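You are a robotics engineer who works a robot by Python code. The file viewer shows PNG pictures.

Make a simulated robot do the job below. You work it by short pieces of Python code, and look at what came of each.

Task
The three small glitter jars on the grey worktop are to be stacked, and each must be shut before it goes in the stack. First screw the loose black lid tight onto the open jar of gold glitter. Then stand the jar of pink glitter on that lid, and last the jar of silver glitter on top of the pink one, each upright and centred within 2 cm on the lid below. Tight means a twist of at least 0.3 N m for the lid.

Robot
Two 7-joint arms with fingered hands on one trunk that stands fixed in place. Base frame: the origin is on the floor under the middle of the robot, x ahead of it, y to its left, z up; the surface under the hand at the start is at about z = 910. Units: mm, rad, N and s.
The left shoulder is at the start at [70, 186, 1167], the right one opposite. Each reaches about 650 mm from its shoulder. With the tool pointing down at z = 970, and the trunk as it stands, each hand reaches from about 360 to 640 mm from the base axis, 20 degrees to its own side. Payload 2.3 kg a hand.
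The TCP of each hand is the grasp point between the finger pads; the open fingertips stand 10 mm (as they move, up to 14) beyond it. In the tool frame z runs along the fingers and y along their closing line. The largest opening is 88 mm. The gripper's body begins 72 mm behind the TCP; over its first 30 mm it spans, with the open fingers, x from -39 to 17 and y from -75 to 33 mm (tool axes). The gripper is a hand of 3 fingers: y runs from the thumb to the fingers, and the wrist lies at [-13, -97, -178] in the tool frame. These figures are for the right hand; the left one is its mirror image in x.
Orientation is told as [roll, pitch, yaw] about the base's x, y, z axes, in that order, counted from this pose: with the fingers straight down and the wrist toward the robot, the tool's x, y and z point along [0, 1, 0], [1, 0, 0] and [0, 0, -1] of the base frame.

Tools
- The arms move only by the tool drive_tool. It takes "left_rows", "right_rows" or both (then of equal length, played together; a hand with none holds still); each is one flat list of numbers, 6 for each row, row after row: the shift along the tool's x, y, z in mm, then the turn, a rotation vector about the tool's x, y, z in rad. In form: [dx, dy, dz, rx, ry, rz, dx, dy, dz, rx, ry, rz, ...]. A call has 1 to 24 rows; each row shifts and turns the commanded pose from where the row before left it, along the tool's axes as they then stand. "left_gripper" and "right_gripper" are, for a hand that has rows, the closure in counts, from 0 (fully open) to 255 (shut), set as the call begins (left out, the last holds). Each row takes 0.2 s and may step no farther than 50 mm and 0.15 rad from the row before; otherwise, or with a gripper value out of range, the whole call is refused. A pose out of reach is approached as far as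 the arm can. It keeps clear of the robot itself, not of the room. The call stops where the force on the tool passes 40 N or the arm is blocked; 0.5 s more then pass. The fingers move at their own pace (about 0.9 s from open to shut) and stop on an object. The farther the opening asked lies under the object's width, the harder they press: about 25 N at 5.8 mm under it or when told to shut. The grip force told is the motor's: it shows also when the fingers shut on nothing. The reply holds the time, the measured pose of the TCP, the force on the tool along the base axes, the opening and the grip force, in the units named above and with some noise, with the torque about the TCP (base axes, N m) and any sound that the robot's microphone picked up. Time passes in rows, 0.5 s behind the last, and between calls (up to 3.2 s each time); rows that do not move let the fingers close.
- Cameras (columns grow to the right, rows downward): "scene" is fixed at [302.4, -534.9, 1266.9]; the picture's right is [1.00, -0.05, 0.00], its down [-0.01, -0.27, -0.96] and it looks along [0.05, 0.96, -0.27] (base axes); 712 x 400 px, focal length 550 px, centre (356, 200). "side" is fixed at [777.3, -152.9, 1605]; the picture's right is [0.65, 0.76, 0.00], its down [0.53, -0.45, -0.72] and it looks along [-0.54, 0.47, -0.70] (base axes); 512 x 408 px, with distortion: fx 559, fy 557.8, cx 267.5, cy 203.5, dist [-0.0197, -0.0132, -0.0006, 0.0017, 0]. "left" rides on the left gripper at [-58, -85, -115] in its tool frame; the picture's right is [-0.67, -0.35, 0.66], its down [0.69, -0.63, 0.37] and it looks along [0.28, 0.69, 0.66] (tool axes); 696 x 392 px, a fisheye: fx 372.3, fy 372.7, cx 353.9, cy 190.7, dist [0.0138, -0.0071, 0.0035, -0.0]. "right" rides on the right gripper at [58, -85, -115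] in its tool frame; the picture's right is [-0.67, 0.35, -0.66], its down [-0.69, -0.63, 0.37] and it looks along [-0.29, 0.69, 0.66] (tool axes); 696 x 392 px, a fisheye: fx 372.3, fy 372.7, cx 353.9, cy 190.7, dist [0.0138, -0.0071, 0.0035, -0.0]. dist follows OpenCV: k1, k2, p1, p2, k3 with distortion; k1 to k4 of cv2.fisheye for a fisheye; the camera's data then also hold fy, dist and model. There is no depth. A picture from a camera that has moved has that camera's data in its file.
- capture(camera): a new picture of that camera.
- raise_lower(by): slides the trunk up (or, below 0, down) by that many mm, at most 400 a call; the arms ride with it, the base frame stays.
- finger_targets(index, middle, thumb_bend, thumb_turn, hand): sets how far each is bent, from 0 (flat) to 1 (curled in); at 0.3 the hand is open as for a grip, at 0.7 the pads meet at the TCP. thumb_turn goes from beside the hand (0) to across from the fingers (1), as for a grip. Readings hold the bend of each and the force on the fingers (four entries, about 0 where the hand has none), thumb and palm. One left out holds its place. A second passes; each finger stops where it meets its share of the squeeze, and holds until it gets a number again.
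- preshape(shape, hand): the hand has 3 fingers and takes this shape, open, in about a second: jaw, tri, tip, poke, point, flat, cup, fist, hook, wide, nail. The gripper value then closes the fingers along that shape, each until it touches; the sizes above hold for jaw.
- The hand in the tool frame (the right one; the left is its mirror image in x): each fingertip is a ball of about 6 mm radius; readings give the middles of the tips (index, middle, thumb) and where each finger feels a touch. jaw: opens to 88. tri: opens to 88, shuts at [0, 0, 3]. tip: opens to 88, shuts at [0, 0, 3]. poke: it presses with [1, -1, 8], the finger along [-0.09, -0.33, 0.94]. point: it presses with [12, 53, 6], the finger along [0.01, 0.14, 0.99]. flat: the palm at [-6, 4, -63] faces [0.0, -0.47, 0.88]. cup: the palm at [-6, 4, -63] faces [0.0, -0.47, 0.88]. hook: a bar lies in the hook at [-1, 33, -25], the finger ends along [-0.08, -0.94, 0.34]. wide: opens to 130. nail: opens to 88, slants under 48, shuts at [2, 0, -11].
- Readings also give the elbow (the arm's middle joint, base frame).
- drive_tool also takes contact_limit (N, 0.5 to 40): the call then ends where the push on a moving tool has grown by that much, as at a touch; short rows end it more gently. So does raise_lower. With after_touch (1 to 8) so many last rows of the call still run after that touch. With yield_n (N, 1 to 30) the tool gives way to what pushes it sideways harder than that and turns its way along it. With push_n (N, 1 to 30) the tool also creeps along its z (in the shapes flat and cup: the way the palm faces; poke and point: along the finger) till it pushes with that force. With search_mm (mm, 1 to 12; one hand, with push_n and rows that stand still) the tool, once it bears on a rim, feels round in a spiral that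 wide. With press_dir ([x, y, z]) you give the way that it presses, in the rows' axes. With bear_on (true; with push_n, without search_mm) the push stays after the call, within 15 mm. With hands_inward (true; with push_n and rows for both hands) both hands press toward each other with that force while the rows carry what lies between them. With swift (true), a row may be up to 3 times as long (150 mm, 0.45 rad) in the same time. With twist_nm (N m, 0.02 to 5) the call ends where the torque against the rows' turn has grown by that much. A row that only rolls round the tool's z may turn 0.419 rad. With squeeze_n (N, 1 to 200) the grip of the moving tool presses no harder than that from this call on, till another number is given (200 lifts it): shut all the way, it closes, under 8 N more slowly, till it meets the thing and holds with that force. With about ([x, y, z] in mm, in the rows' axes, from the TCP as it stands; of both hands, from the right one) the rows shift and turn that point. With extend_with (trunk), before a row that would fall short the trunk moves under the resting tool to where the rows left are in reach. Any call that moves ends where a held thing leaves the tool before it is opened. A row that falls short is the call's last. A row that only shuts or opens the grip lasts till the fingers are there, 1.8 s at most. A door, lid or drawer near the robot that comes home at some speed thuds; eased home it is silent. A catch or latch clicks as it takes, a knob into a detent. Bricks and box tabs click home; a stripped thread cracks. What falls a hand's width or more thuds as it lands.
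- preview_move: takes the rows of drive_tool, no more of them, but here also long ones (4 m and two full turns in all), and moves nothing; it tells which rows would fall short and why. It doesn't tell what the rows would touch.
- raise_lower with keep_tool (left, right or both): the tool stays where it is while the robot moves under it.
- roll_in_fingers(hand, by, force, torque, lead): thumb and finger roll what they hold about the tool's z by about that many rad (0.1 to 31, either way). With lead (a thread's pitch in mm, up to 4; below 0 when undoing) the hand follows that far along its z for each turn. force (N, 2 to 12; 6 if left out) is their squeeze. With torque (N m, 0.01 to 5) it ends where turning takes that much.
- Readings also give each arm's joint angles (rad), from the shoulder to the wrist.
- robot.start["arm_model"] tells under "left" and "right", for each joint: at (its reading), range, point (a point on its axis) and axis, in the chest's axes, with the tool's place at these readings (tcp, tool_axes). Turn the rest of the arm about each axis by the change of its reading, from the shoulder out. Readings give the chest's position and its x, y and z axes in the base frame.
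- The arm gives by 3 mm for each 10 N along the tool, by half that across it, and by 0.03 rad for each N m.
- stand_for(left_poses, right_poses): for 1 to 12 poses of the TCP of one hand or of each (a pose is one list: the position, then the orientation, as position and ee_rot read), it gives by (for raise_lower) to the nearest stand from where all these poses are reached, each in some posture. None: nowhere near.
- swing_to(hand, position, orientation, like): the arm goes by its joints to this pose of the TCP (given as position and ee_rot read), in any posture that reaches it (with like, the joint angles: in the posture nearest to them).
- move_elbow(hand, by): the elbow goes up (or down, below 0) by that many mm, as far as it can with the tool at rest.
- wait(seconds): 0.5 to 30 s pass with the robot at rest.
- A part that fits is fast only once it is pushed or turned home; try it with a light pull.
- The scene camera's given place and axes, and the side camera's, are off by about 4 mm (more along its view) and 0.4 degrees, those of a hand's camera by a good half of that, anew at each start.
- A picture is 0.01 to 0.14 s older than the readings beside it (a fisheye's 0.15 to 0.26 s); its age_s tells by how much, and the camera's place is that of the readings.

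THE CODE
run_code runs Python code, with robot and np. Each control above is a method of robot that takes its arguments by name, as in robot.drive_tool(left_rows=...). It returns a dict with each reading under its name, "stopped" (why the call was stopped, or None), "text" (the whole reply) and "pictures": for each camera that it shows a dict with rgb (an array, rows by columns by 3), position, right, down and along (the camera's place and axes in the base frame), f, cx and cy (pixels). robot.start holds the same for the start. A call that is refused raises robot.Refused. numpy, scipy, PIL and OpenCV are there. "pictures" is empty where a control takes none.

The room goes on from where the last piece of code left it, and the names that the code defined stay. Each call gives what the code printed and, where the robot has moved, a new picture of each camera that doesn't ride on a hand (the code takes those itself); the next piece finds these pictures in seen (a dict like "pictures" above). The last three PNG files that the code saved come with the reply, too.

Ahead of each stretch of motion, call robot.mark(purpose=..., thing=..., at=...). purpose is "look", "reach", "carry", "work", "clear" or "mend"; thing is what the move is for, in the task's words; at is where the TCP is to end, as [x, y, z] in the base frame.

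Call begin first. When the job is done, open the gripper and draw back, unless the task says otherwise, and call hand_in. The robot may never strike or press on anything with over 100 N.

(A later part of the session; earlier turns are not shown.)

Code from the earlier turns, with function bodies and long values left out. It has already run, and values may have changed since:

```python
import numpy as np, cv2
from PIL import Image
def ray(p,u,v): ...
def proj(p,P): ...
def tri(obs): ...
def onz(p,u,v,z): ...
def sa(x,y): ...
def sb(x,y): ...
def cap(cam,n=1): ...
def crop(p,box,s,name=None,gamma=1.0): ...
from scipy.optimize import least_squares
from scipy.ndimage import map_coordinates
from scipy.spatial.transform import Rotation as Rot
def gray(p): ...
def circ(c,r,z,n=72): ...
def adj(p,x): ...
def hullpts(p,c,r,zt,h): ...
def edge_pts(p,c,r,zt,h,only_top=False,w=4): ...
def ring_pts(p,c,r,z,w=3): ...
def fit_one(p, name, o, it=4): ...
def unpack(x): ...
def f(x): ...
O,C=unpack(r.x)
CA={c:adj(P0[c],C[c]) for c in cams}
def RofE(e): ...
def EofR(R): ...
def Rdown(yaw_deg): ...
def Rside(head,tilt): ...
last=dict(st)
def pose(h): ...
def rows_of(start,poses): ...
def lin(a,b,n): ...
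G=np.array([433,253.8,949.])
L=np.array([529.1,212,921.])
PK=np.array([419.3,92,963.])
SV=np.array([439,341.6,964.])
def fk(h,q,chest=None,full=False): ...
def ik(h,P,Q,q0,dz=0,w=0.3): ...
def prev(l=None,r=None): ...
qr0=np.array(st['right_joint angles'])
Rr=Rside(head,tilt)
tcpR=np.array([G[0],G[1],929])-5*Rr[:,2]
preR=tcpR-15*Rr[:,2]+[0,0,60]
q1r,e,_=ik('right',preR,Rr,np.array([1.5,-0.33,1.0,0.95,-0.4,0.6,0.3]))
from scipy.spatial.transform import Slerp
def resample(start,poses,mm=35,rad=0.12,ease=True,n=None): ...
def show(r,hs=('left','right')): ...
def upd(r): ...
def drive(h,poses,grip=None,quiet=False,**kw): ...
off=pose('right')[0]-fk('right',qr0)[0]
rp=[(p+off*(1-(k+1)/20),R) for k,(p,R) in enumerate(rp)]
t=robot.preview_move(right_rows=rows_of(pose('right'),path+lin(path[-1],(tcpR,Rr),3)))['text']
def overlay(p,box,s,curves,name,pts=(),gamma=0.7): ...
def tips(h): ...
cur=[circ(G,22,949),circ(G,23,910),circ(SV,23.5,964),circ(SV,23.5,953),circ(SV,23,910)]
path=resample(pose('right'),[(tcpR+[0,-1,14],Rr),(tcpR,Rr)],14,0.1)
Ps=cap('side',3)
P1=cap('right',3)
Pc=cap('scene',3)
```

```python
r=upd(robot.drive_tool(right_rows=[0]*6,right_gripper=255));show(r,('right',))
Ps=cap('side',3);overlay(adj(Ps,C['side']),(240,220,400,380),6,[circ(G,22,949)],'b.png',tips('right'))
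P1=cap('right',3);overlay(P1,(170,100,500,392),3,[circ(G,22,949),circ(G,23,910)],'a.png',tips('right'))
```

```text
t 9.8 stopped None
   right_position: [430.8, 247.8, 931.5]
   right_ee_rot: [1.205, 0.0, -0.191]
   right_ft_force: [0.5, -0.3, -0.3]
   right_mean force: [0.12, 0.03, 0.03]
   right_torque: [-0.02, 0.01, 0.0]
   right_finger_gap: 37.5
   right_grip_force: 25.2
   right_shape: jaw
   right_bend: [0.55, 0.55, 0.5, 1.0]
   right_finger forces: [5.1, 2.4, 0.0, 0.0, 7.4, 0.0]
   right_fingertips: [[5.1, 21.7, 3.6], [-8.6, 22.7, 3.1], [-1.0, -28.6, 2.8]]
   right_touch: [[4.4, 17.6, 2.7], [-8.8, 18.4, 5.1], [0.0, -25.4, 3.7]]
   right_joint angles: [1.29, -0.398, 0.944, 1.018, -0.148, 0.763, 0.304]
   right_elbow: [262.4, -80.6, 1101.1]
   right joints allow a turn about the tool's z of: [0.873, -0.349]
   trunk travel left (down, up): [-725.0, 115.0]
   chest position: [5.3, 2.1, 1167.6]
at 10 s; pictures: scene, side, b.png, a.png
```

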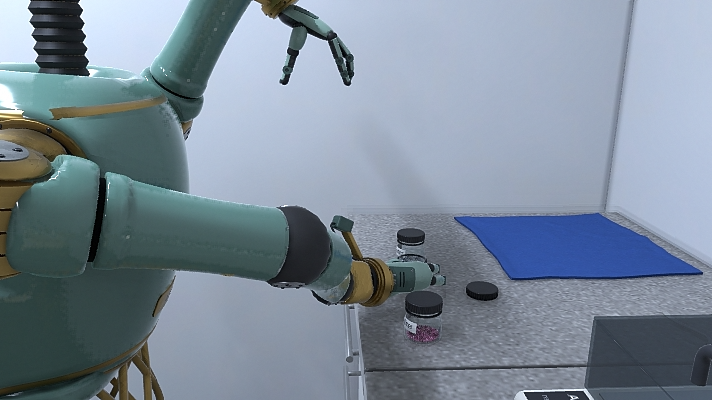

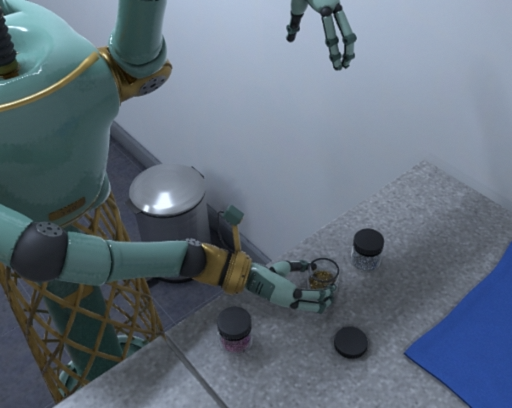

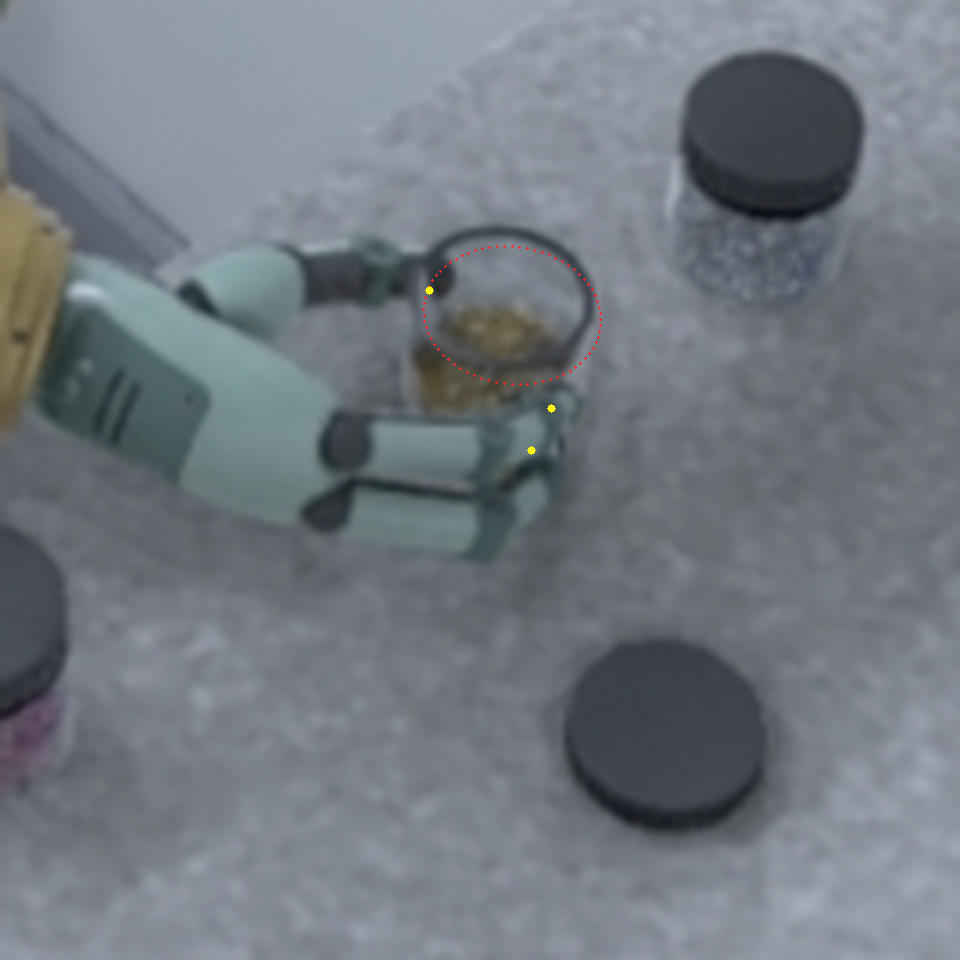

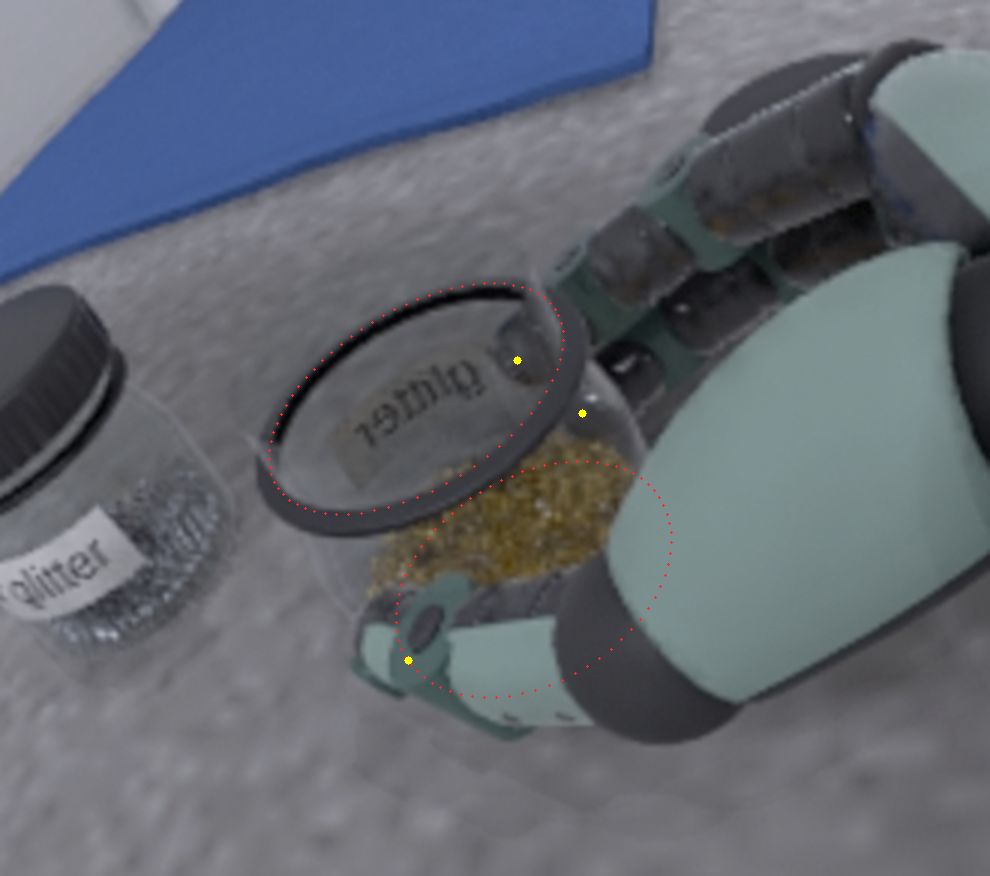

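```python
Rl=Rdown(-30);a=(np.array([L[0],L[1],965.]),Rl)
p0=pose('left')[0]
ctrl=np.array([500,240,1090.])
bez=[(1-t)**2*p0+2*t*(1-t)*ctrl+t*t*a[0] for t in np.linspace(0,1,13)[1:]]
ors=lin(pose('left'),a,12)
path=resample(pose('left'),[(b,o[1]) for b,o in zip(bez,ors)],34,0.12);print(len(path))
b=np.array([G[0]-3,G[1],967.])
test=path+[(a[0]-[0,0,44],Rl),(a[0]+[0,0,20],Rl),(b+[0,0,20],Rdown(15)),(b,Rdown(15))]+[(b,Rdown(y)) for y in np.linspace(15,-110,6)[1:]]
t=robot.preview_move(left_rows=rows_of(pose('left'),test))['text'];print(t)
if 'every row' in t:
    robot.mark(purpose='reach',thing='loose black lid',at=[529,212,921])
    r=drive('left',path,grip=62);print(r['right_finger forces'],r['right_finger_gap'],r['right_position'])
    P2=cap('left',4);overlay(P2,(200,60,620,392),3,[circ(L,23.5,921),circ(L,23.5,910),circ(G,22,949)],'a.png',tips('left'))
```

```text
13
every row is in reach
left fingertips at the last pose, as now bent (base frame): [[408.0, 208.0, 964.0], [421.0, 203.0, 963.0], [447.0, 300.0, 965.0]]
t 15.4 stopped None
   left_position: [528.0, 211.2, 965.3]
   left_ee_rot: [0.0, 0.001, -0.525]
   left_ft_force: [0.3, 0.1, 0.0]
   left_torque: [0.03, 0.0, -0.02]
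   left_finger_gap: 67.3
   left_grip_force: 0.0
   left_shape: jaw
   left_bend: [0.4, 0.4, 0.39, 0.99]
   left_finger forces: [0.0, 0.0, 0.0, 0.0, 0.1, 0.1]
   left_fingertips: [[-4.9, 38.9, 2.9], [9.3, 38.5, 3.8], [0.3, -39.7, 2.5]]
   left_joint angles: [2.005, -0.113, -0.597, 1.237, -1.623, 0.873, 1.494]
   left_elbow: [285.4, 173.7, 1247.3]
   left joints allow a turn about the tool's z of: [0.524, -0.698]
   trunk travel left (down, up): [-725.0, 115.0]
   chest position: [5.5, 0.8, 1166.7]
[18.2, 11.2, 0.0, 0.0, 27.8, 0.1] 28.9 [430.9, 248.3, 932.3]
at 15 s; pictures: scene, side, a.png
```

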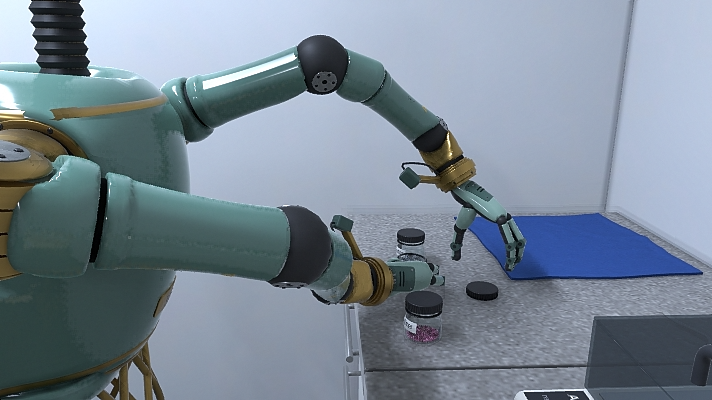

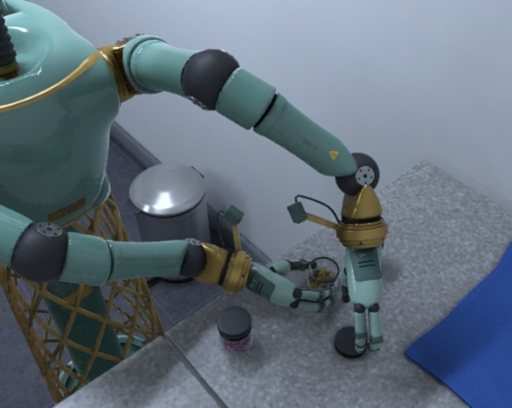

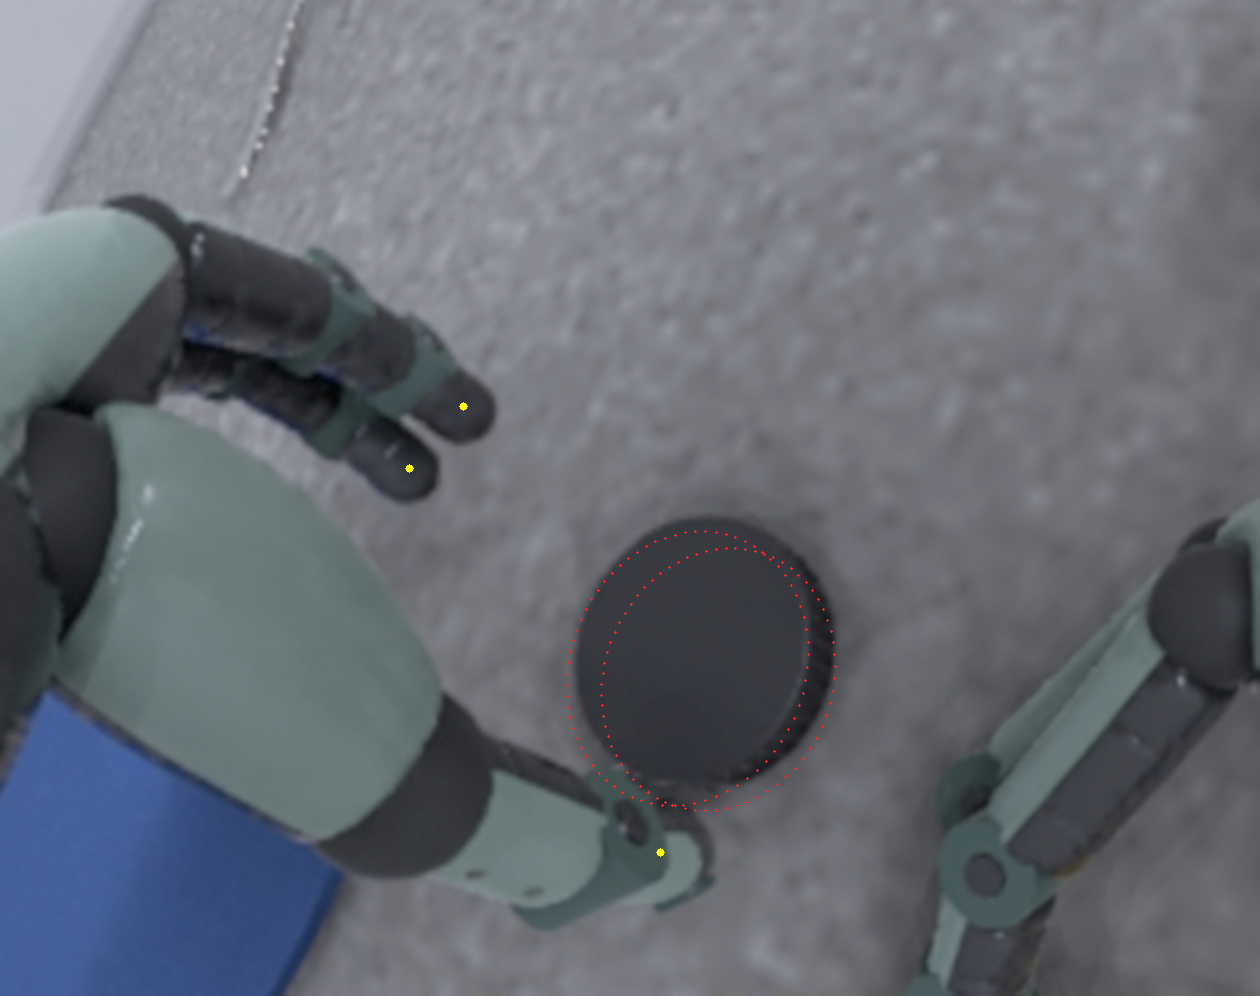

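```python
print({k:v for k,v in last.items() if k.startswith('right')})
P1=cap('right',3);overlay(P1,(170,100,500,392),3,[circ(G,22,949),circ(G,23,910)],'a.png',tips('right'))
Ps=cap('side',3);overlay(adj(Ps,C['side']),(240,220,400,380),6,[circ(G,22,949)],'b.png',tips('right')+tips('left'))
for z in (919,921,923):
    o,E,s=fit_one(P2,'lid',[L[0]+1,L[1]-2,z,23.3,10.5],it=6);print(z,np.round(o,1),s)
print(P2['position'],pose('left')[0]+pose('left')[1]@np.array([-58,-85,-115]))
```

```text
{'right_position': [430.9, 248.3, 932.3], 'right_ee_rot': [1.207, -0.001, -0.191], 'right_ft_force': [0.5, 0.1, 4.3], 'right_torque': [-0.02, -0.08, -0.02], 'right_finger_gap': 28.9, 'right_grip_force': 25.5, 'right_shape': 'jaw', 'right_bend': [0.56, 0.57, 0.55, 0.99], 'right_finger forces': [18.2, 11.2, 0.0, 0.0, 27.8, 0.1], 'right_fingertips': [[1.4, 21.4, 2.8], [-9.5, 20.1, 2.0], [3.7, -29.2, 2.3]], 'right_joint angles': [1.293, -0.401, 0.944, 1.021, -0.143, 0.768, 0.3], 'right_elbow': [261.1, -79.5, 1096.9], "right joints allow a turn about the tool's z of": [0.873, -0.349], 'right_mean force': [0.12, 0.03, 0.03], 'right_touch': [[2.1, 18.1, 3.3], [-10.3, 17.3, 5.1], [2.5, -24.1, 2.8]]}
919 [530.8 208.7 919.   23.4  10. ] 0.28369354675591946
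921 [529.6 208.6 921.   23.2   9.8] 0.28369399663503236
923 [528.3 208.6 923.   22.9   9.7] 0.2829647482928313
[ 427.   203.8 1081.1] [ 425.4766597   203.556656   1080.38494249]
at 15 s; pictures: a.png, b.png
```

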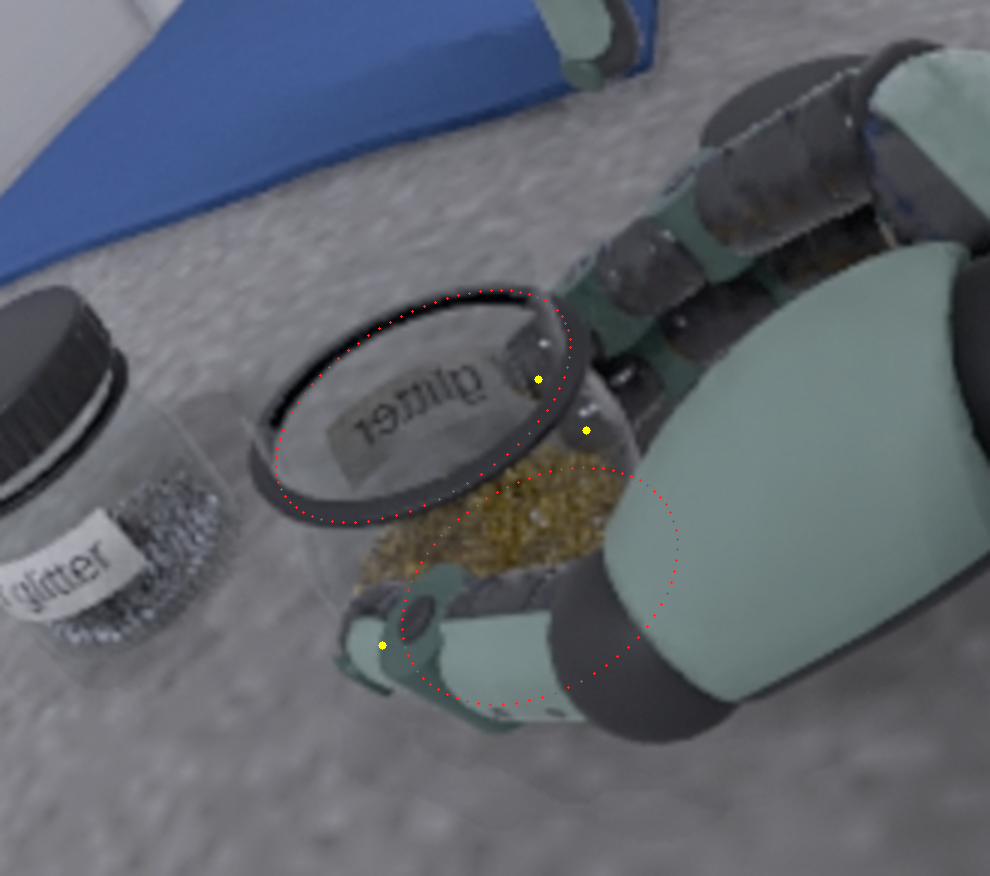

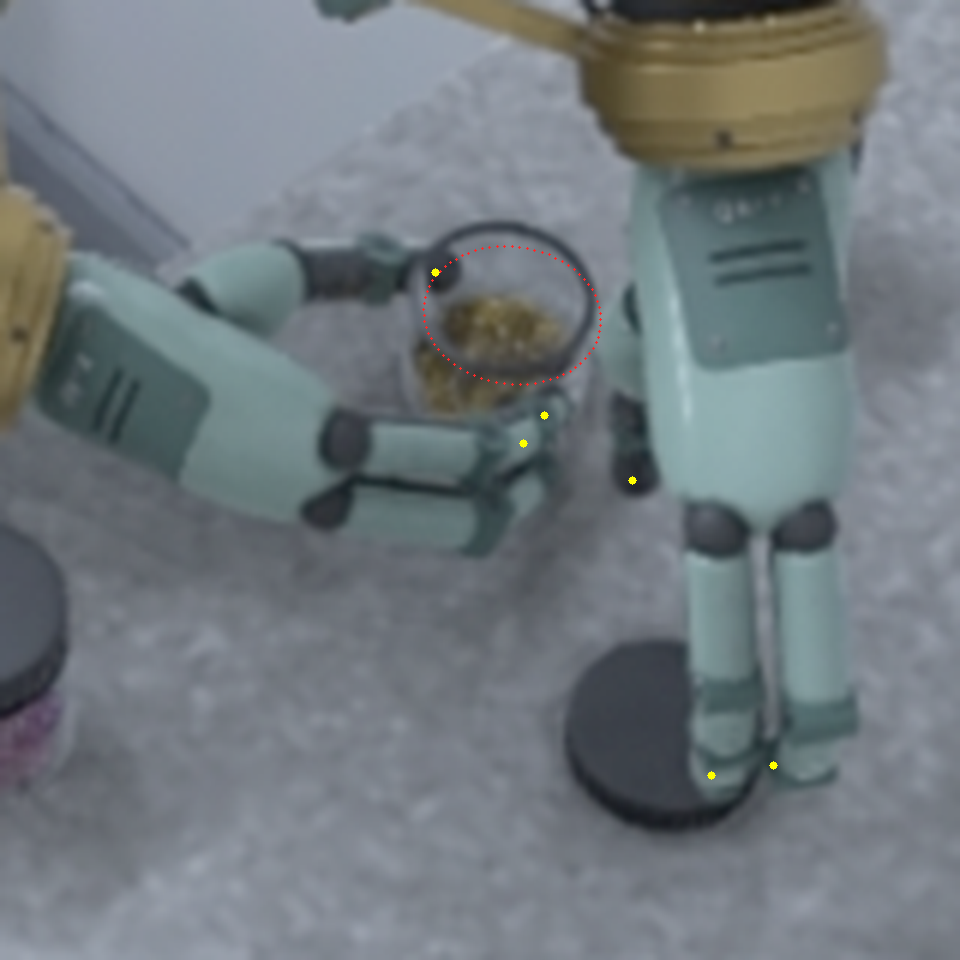

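```python
def circ3(c,r,tilt,dz=0,n=72):
    R=Rot.from_rotvec([tilt[0],tilt[1],0]).as_matrix()
    return np.array(c)+circ([0,0],r,dz,n)@R.T
P1=cap('right',8)
crop(P1,(240,170,400,320),7,'a.png',0.7)
def band_pts(p,pts,w=7,thr=None):
    g=gray(p);uv=proj(p,pts);out=[]
    for i in range(72):
        t=uv[(i+1)%72]-uv[i-1];n=np.array([t[1],-t[0]]);n/=np.linalg.norm(n)
        s=np.arange(-w,w+.01,.1);q=uv[i]+s[:,None]*n
        v=map_coordinates(g,[q[:,1],q[:,0]],order=1)
        k=np.argmin(v);lo=v[k];a=v[:k+1].max();b=v[k:].max()
        if min(a,b)-lo<14:continue
        th=(lo+min(a,b))/2;k0=k;k1=k
        while k0>0 and v[k0]<th:k0-=1
        while k1<len(s)-1 and v[k1]<th:k1+=1
        out.append((i,(q[k0]+q[k1])/2,n))
    return out
def fit_ring(ps,x0,w=7,R=22.5,sR=0.3,sz=2):
    x=np.array(x0,float)
    for it in range(4):
        Es=[band_pts(p,circ3(x[:3],x[5],x[3:5]),ww) for p,ww in ps]
        def f(x):
            res=[]
            for (p,ww),E in zip(ps,Es):
                uv=proj(p,circ3(x[:3],x[5],x[3:5]));res+=[(uv[i]-q)@n for i,q,n in E]
            return np.r_[res,(x[5]-R)/sR,(x[2]-x0[2])/sz]
        r=least_squares(f,x,loss='soft_l1',f_scale=.4,x_scale='jac');x=r.x
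    return x,[len(E) for E in Es],np.median(abs(r.fun))
x,n,s=fit_ring([(P1,7)],[430,254,950,0,0,22.5]);print(x.round(3),np.degrees(x[3:5]).round(1),n,s)
overlay(P1,(240,170,400,320),7,[circ3(x[:3],x[5],x[3:5]),circ3(x[:3],x[5],x[3:5],-38)],'b.png')
Ps=adj(cap('side',6),C['side'])
x2,n,s=fit_ring([(Ps,3)],[430,254,950,0,0,22]);print(x2.round(3),np.degrees(x2[3:5]).round(1),n,s)
x2,n,s=fit_ring([(CA['side'],3)],[433,254,950,0,0,22]);print('start',x2.round(3),np.degrees(x2[3:5]).round(1),n,s)
```

```text
[4.27829e+02 2.48917e+02 9.53224e+02 8.50000e-02 9.90000e-02 2.25660e+01] [4.9 5.7] [56] 0.5300753820970459
[4.28574e+02 2.53576e+02 9.49961e+02 1.22000e-01 2.20000e-02 2.24740e+01] [7.  1.2] [42] 0.06847813531061106
start [ 4.33302e+02  2.53422e+02  9.49820e+02 -2.00000e-03 -1.60000e-02
  2.18400e+01] [-0.1 -0.9] [67] 0.0999071957062257
at 15 s; pictures: a.png, b.png
```

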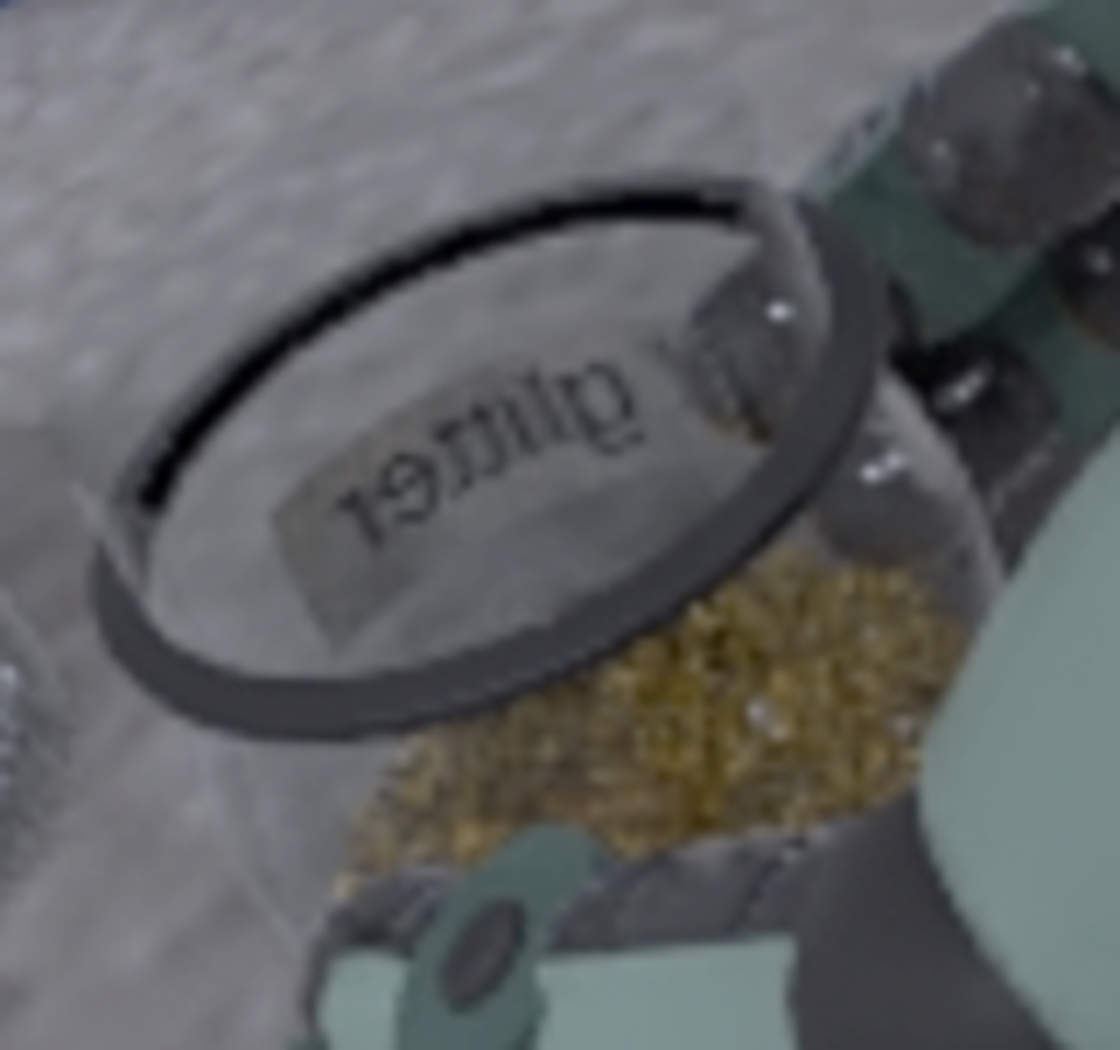

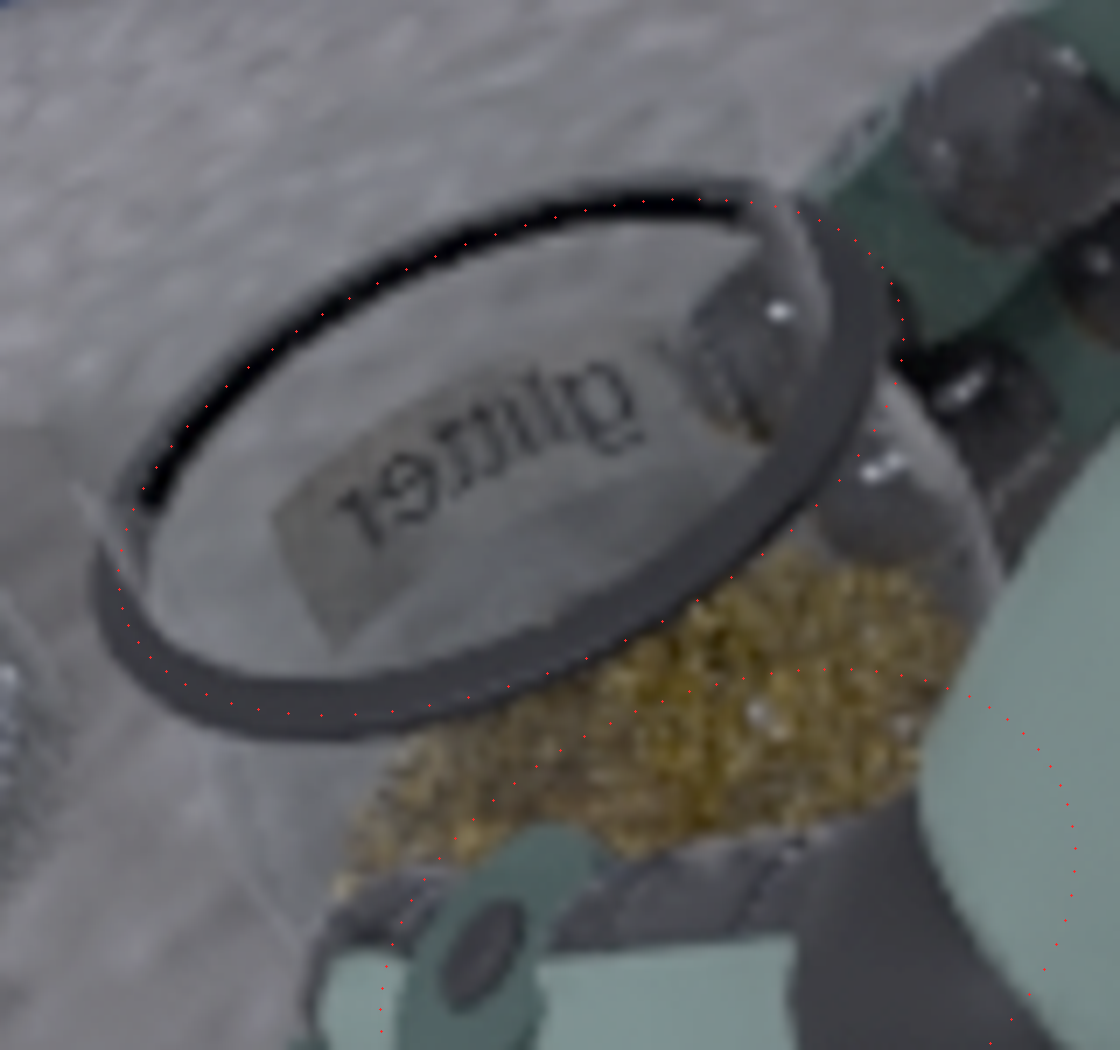

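```python
def outer_pts(p,x,h,w=2.5,mincon=12):
    g=gray(p);pts=np.vstack([proj(p,circ3(x[:3],x[5],x[3:5],h/2)),proj(p,circ3(x[:3],x[5],x[3:5],-h/2))])
    idx=cv2.convexHull(pts.astype(np.float32),returnPoints=False)[:,0];cen=pts.mean(0);out=[]
    for i in idx:
        j=i//72*72;t=pts[j+(i+1)%72]-pts[j+(i-1)%72];n=np.array([t[1],-t[0]]);n/=np.linalg.norm(n)
        if n@(pts[i]-cen)<0:n=-n
        s=np.arange(-w,w+.01,.1);q=pts[i]+s[:,None]*n
        v=map_coordinates(g,[q[:,1],q[:,0]],order=1);lo=v[:8].mean();hi=v[-8:].mean()
        if hi-lo<mincon:continue
        out.append((i,q[np.argmax(v>(lo+hi)/2)],n))
    return out
def fit_outer(ps,x0,h,sR=0.2,sz=3,ws=(4,3,2.5,2.5),st_=10):
    x=np.array(x0,float)
    for w in ws:
        Es=[outer_pts(p,x,h,w) for p in ps]
        def f(x):
            res=[]
            for p,E in zip(ps,Es):
                pts=np.vstack([proj(p,circ3(x[:3],x[5],x[3:5],h/2)),proj(p,circ3(x[:3],x[5],x[3:5],-h/2))]);res+=[(pts[i]-q)@n for i,q,n in E]
            return np.r_[res,(x[5]-x0[5])/sR,(x[2]-x0[2])/sz,x[3:5]/st_]
        r=least_squares(f,x,loss='soft_l1',f_scale=.3,x_scale='jac');x=r.x
    return x,[len(E) for E in Es],round(float(np.median(abs(r.fun))),2)
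for h in (1.5,2.5):
    xg,n,s=fit_outer([P1],[427.8,250,953,.085,.09,23.3],h);print(h,xg.round(2),np.degrees(xg[3:5]).round(1),n,s)
overlay(P1,(240,170,400,320),7,[circ3(xg[:3],xg[5],xg[3:5],1.25),circ3(xg[:3],xg[5],xg[3:5],-1.25)],'b.png')
p,R=pose('right')
print(robot.preview_move(right_rows=rows_of((p,R),[(p-[0,0,2],R),(p-[0,0,5],R)]))['text'])
```

```text
1.5 [4.2845e+02 2.5065e+02 9.5286e+02 6.0000e-02 8.0000e-02 2.3300e+01] [3.2 4.3] [61] 0.2
2.5 [4.2921e+02 2.5127e+02 9.5221e+02 5.0000e-02 9.0000e-02 2.3290e+01] [2.7 5.2] [62] 0.15
every row is in reach
right fingertips at the last pose, as now bent (base frame): [[453.0, 247.0, 927.0], [451.0, 243.0, 916.0], [404.0, 257.0, 928.0]]
at 15 s; pictures: scene, side, b.png
```

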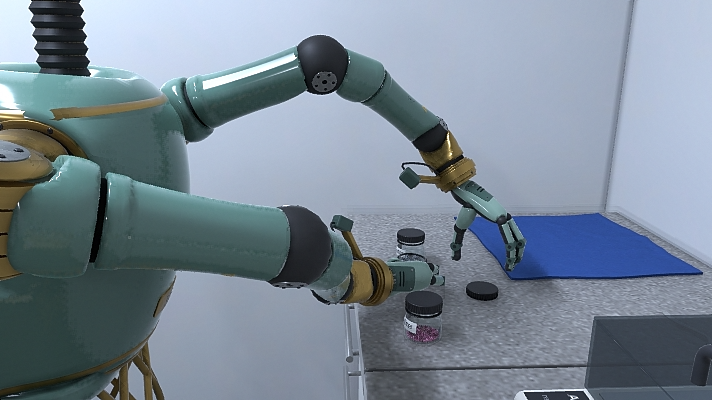

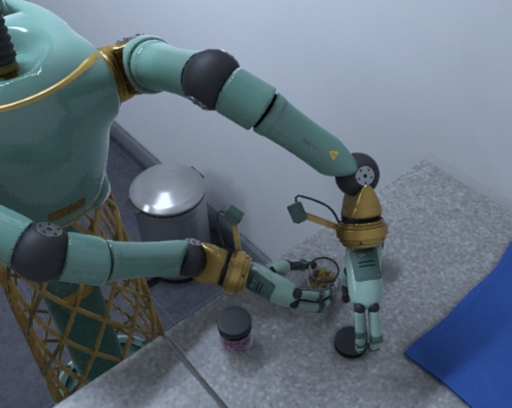

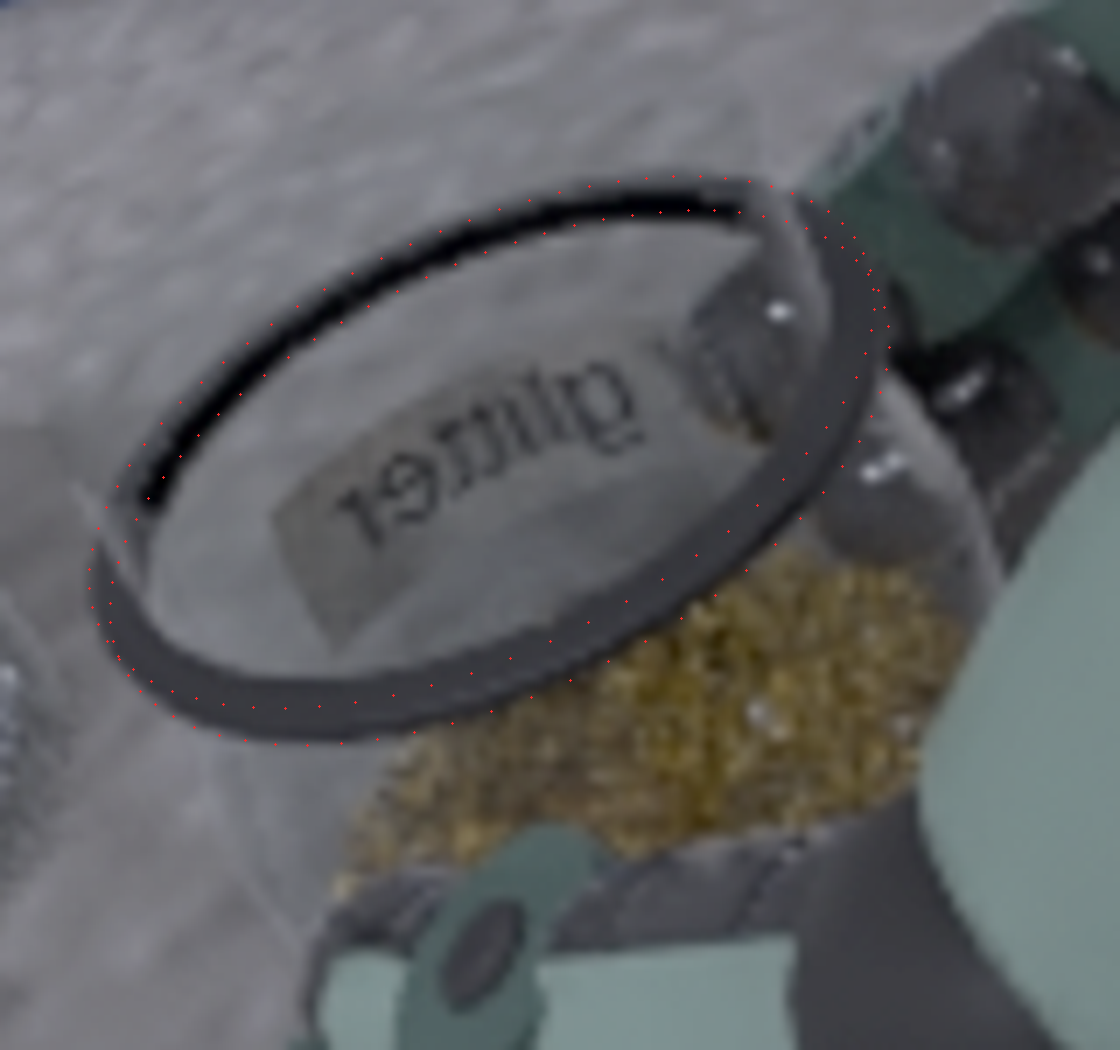

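```python
p,R=pose('right')
Rc=Rot.from_rotvec(-np.radians([2.8,4.9,0])).as_matrix()
path=lin((p,R),(p+[3,-2,-2.8],Rc@R),4)
t=robot.preview_move(right_rows=rows_of((p,R),path))['text'];print(t)
if 'every row' in t:
    robot.mark(purpose='mend',thing='jar of gold glitter',at=[round(float(v)) for v in path[-1][0]])
    r=drive('right',path)
    P1=cap('right',8)
    xg,n,s=fit_outer([P1],[431,250,950,0,0,23.3],2.3,ws=(6,4,3,2.5,2.5));print(xg.round(2),np.degrees(xg[3:5]).round(1),n,s)
    overlay(P1,(240,170,400,320),7,[circ3(xg[:3],xg[5],xg[3:5],1.15),circ3(xg[:3],xg[5],xg[3:5],-1.15)],'b.png')
    Ps=adj(cap('side',6),C['side'])
    x2,n,s=fit_ring([(Ps,3)],[431,252,950,0,0,22]);print(x2.round(3),np.degrees(x2[3:5]).round(1),n,s)
```

```text
every row is in reach
right fingertips at the last pose, as now bent (base frame): [[455.0, 245.0, 931.0], [455.0, 241.0, 920.0], [407.0, 255.0, 928.0]]
t 16.6 stopped None
   right_position: [433.2, 245.5, 932.1]
   right_ee_rot: [1.177, -0.095, -0.184]
   right_ft_force: [-1.5, 0.1, 7.3]
   right_torque: [-0.02, -0.03, 0.0]
   right_finger_gap: 28.6
   right_grip_force: 24.8
   right_shape: jaw
   right_bend: [0.57, 0.58, 0.55, 0.98]
   right_finger forces: [17.7, 10.5, 0.0, 0.0, 28.2, 0.0]
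   right_fingertips: [[1.8, 20.1, 3.2], [-10.5, 19.3, 2.1], [3.6, -29.2, 3.3]]
   right_touch: [[2.0, 17.9, 3.4], [-9.6, 16.7, 4.3], [4.4, -26.0, 4.0]]
   right_joint angles: [1.21, -0.374, 1.037, 0.986, -0.251, 0.775, 0.155]
   right_elbow: [257.4, -84.5, 1083.8]
   right joints allow a turn about the tool's z of: [0.873, -0.349]
   trunk travel left (down, up): [-725.0, 115.0]
   chest position: [4.3, 2.4, 1167.4]
[ 4.3061e+02  2.5035e+02  9.5069e+02 -1.0000e-02  3.0000e-02  2.3310e+01] [-0.3  1.8] [64] 0.18
[ 4.29338e+02  2.52720e+02  9.50078e+02  4.50000e-02 -5.00000e-02
  2.25560e+01] [ 2.6 -2.9] [45] 0.0528367466337386
at 17 s; pictures: scene, side, b.png
```

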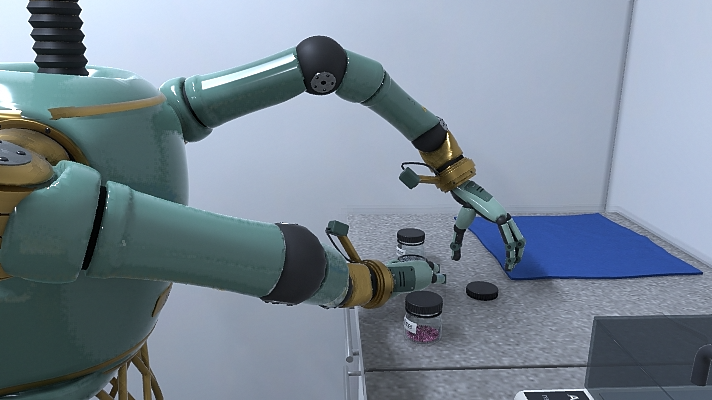

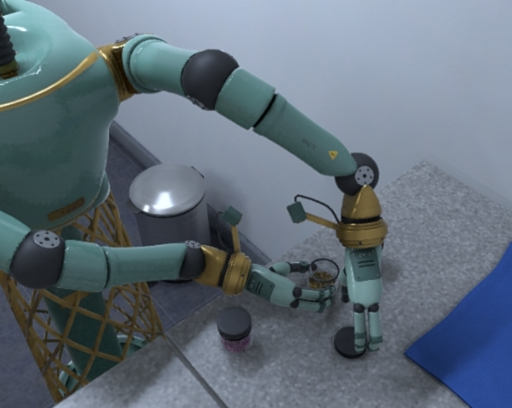

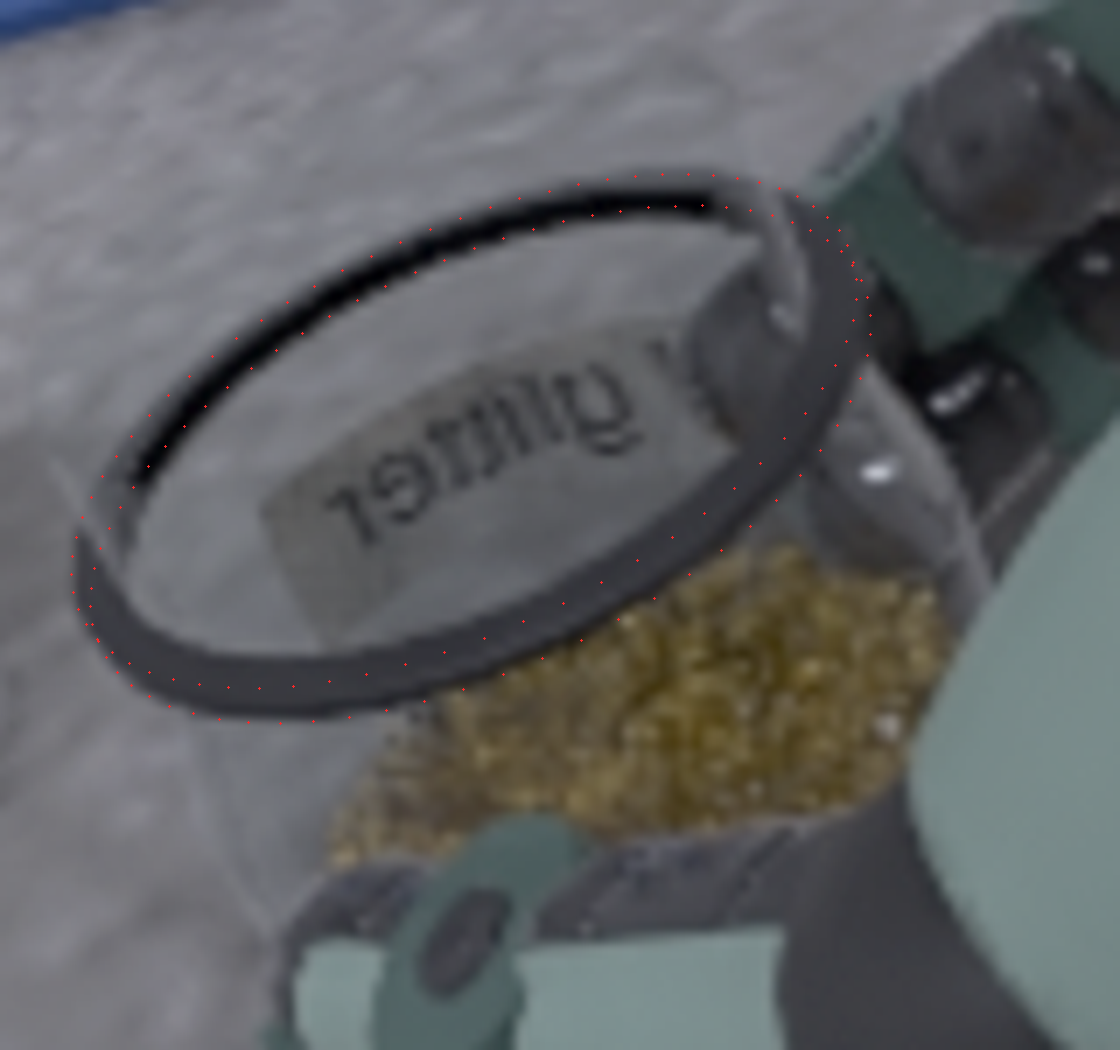

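```python
P2=cap('left',8);p,R=pose('left')
print(p,np.degrees(EofR(R)),R.T@(P2['position']-p),last['left_fingertips'])
for z in (919,921,923):
    o,E,s=fit_one(P2,'lid',[L[0]+1,L[1]-2,z,23.3,10.5],it=6);print(z,np.round(o,1),s)
o,E,s=fit_one(P2,'lid',[L[0]+1,L[1]-2,921,23.3,10.5],it=6)
overlay(P2,(310,170,490,370),6,[circ(o[:2],o[3],921),circ(o[:2],o[3],921-o[4])],'a.png',tips('left'))
Pc=adj(cap('scene',4),C['scene']);overlay(Pc,(380,210,540,320),7,[circ(o[:2],23.5,921),circ(xg[:2],23.3,950.5)],'b.png',tips('left'))
```

```text
[527.5 210.9 965.4] [  0.           0.05729578 -30.08028424] [ -56.88925695  -83.76798893 -115.61628983] [[-4.9, 38.9, 2.9], [9.3, 38.5, 3.8], [0.3, -39.7, 2.5]]
919 [531.6 209.5 919.   23.3  10. ] 0.2561753918963456
921 [530.3 209.4 921.   23.    9.8] 0.2589919813209495
923 [529.  209.4 923.   22.7   9.7] 0.25822104257975603
at 17 s; pictures: a.png, b.png
```

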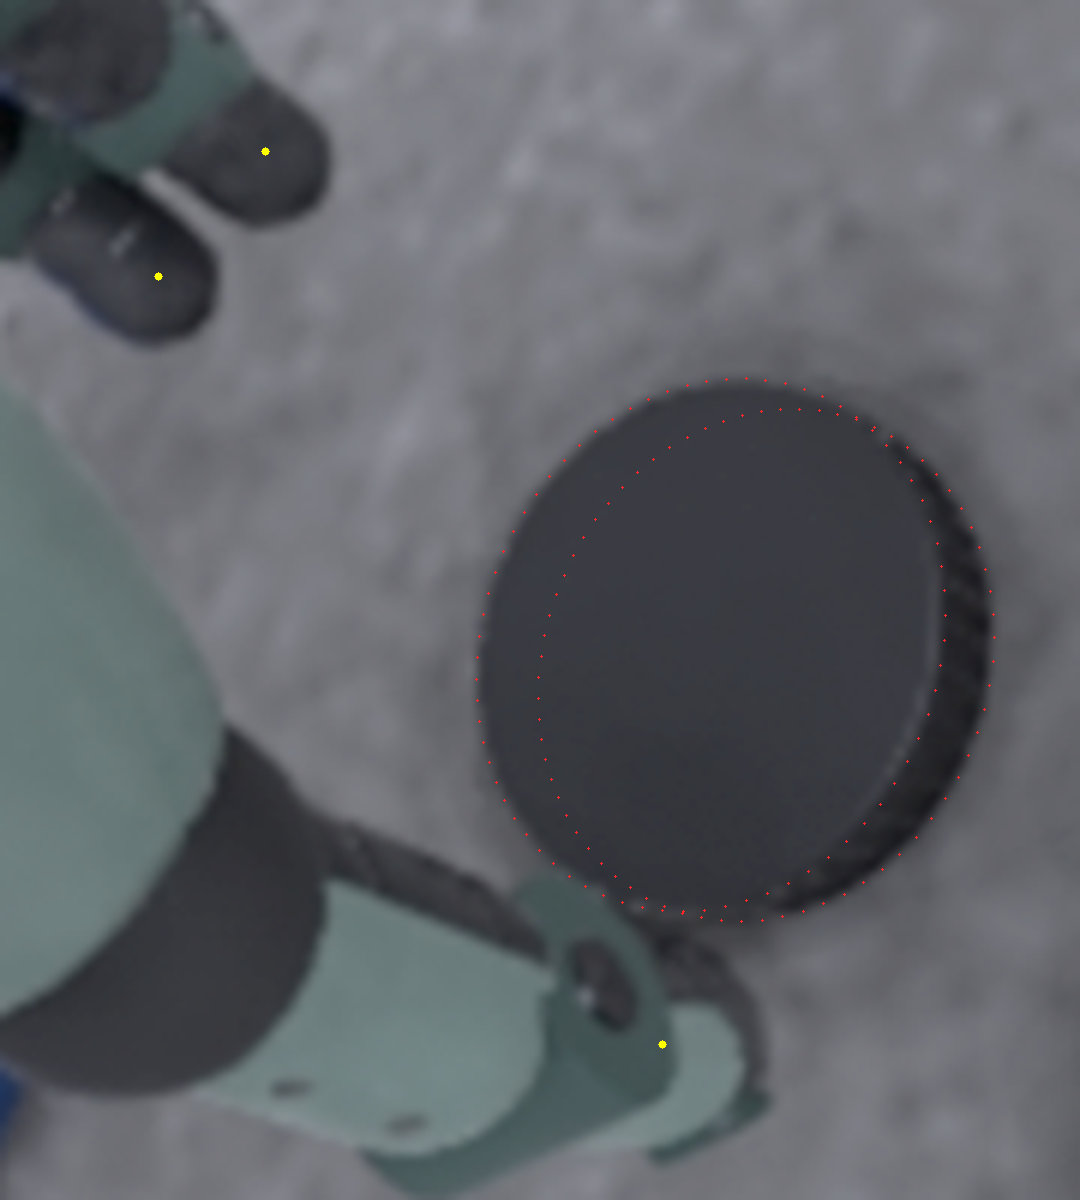

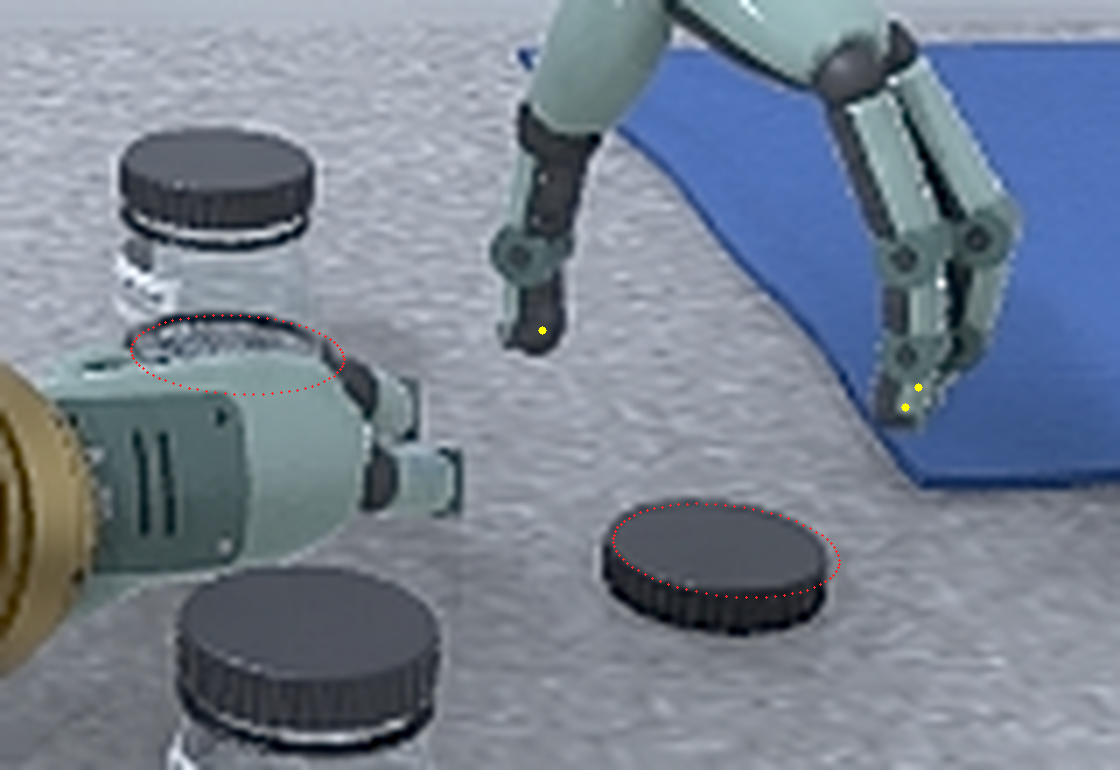

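```python
Lc=np.array([530.0,209.5,920.2])
tgt=Lc-Rl@np.array([1,-1.5,0])
robot.mark(purpose='reach',thing='loose black lid',at=[round(float(v)) for v in tgt])
path=[(tgt+[0,0,dz],Rl) for dz in (36,24,14,7,3,0)]
r=drive('left',path,grip=80,contact_limit=3)
P2=cap('left',3);overlay(P2,(290,150,490,370),5,[circ(Lc,23,920.5)],'a.png',tips('left'))
Pc=adj(cap('scene',4),C['scene']);overlay(Pc,(430,240,540,320),9,[],'b.png',tips('left'))
```

```text
t 19.1 stopped None
   left_position: [532.5, 209.2, 920.7]
   left_ee_rot: [0.002, -0.001, -0.525]
   left_ft_force: [1.0, 0.5, 1.8]
   left_torque: [-0.03, -0.06, 0.0]
   left_finger_gap: 59.8
   left_grip_force: 0.0
   left_shape: jaw
   left_bend: [0.42, 0.43, 0.44, 0.99]
   left_finger forces: [0.0, 1.9, 0.0, 0.0, 0.0, 0.0]
   left_fingertips: [[-4.5, 35.8, 4.3], [9.4, 37.1, 2.6], [0.1, -37.2, 2.5]]
   left_touch: [-, [7.7, 36.0, 9.4], -]
   left_joint angles: [1.862, -0.082, -0.557, 1.143, -1.557, 0.803, 1.436]
   left_elbow: [294.1, 178.8, 1216.5]
   left joints allow a turn about the tool's z of: [0.349, -0.698]
   trunk travel left (down, up): [-725.0, 115.0]
   chest position: [4.4, 2.2, 1167.4]
at 19 s; pictures: scene, side, a.png, b.png
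```

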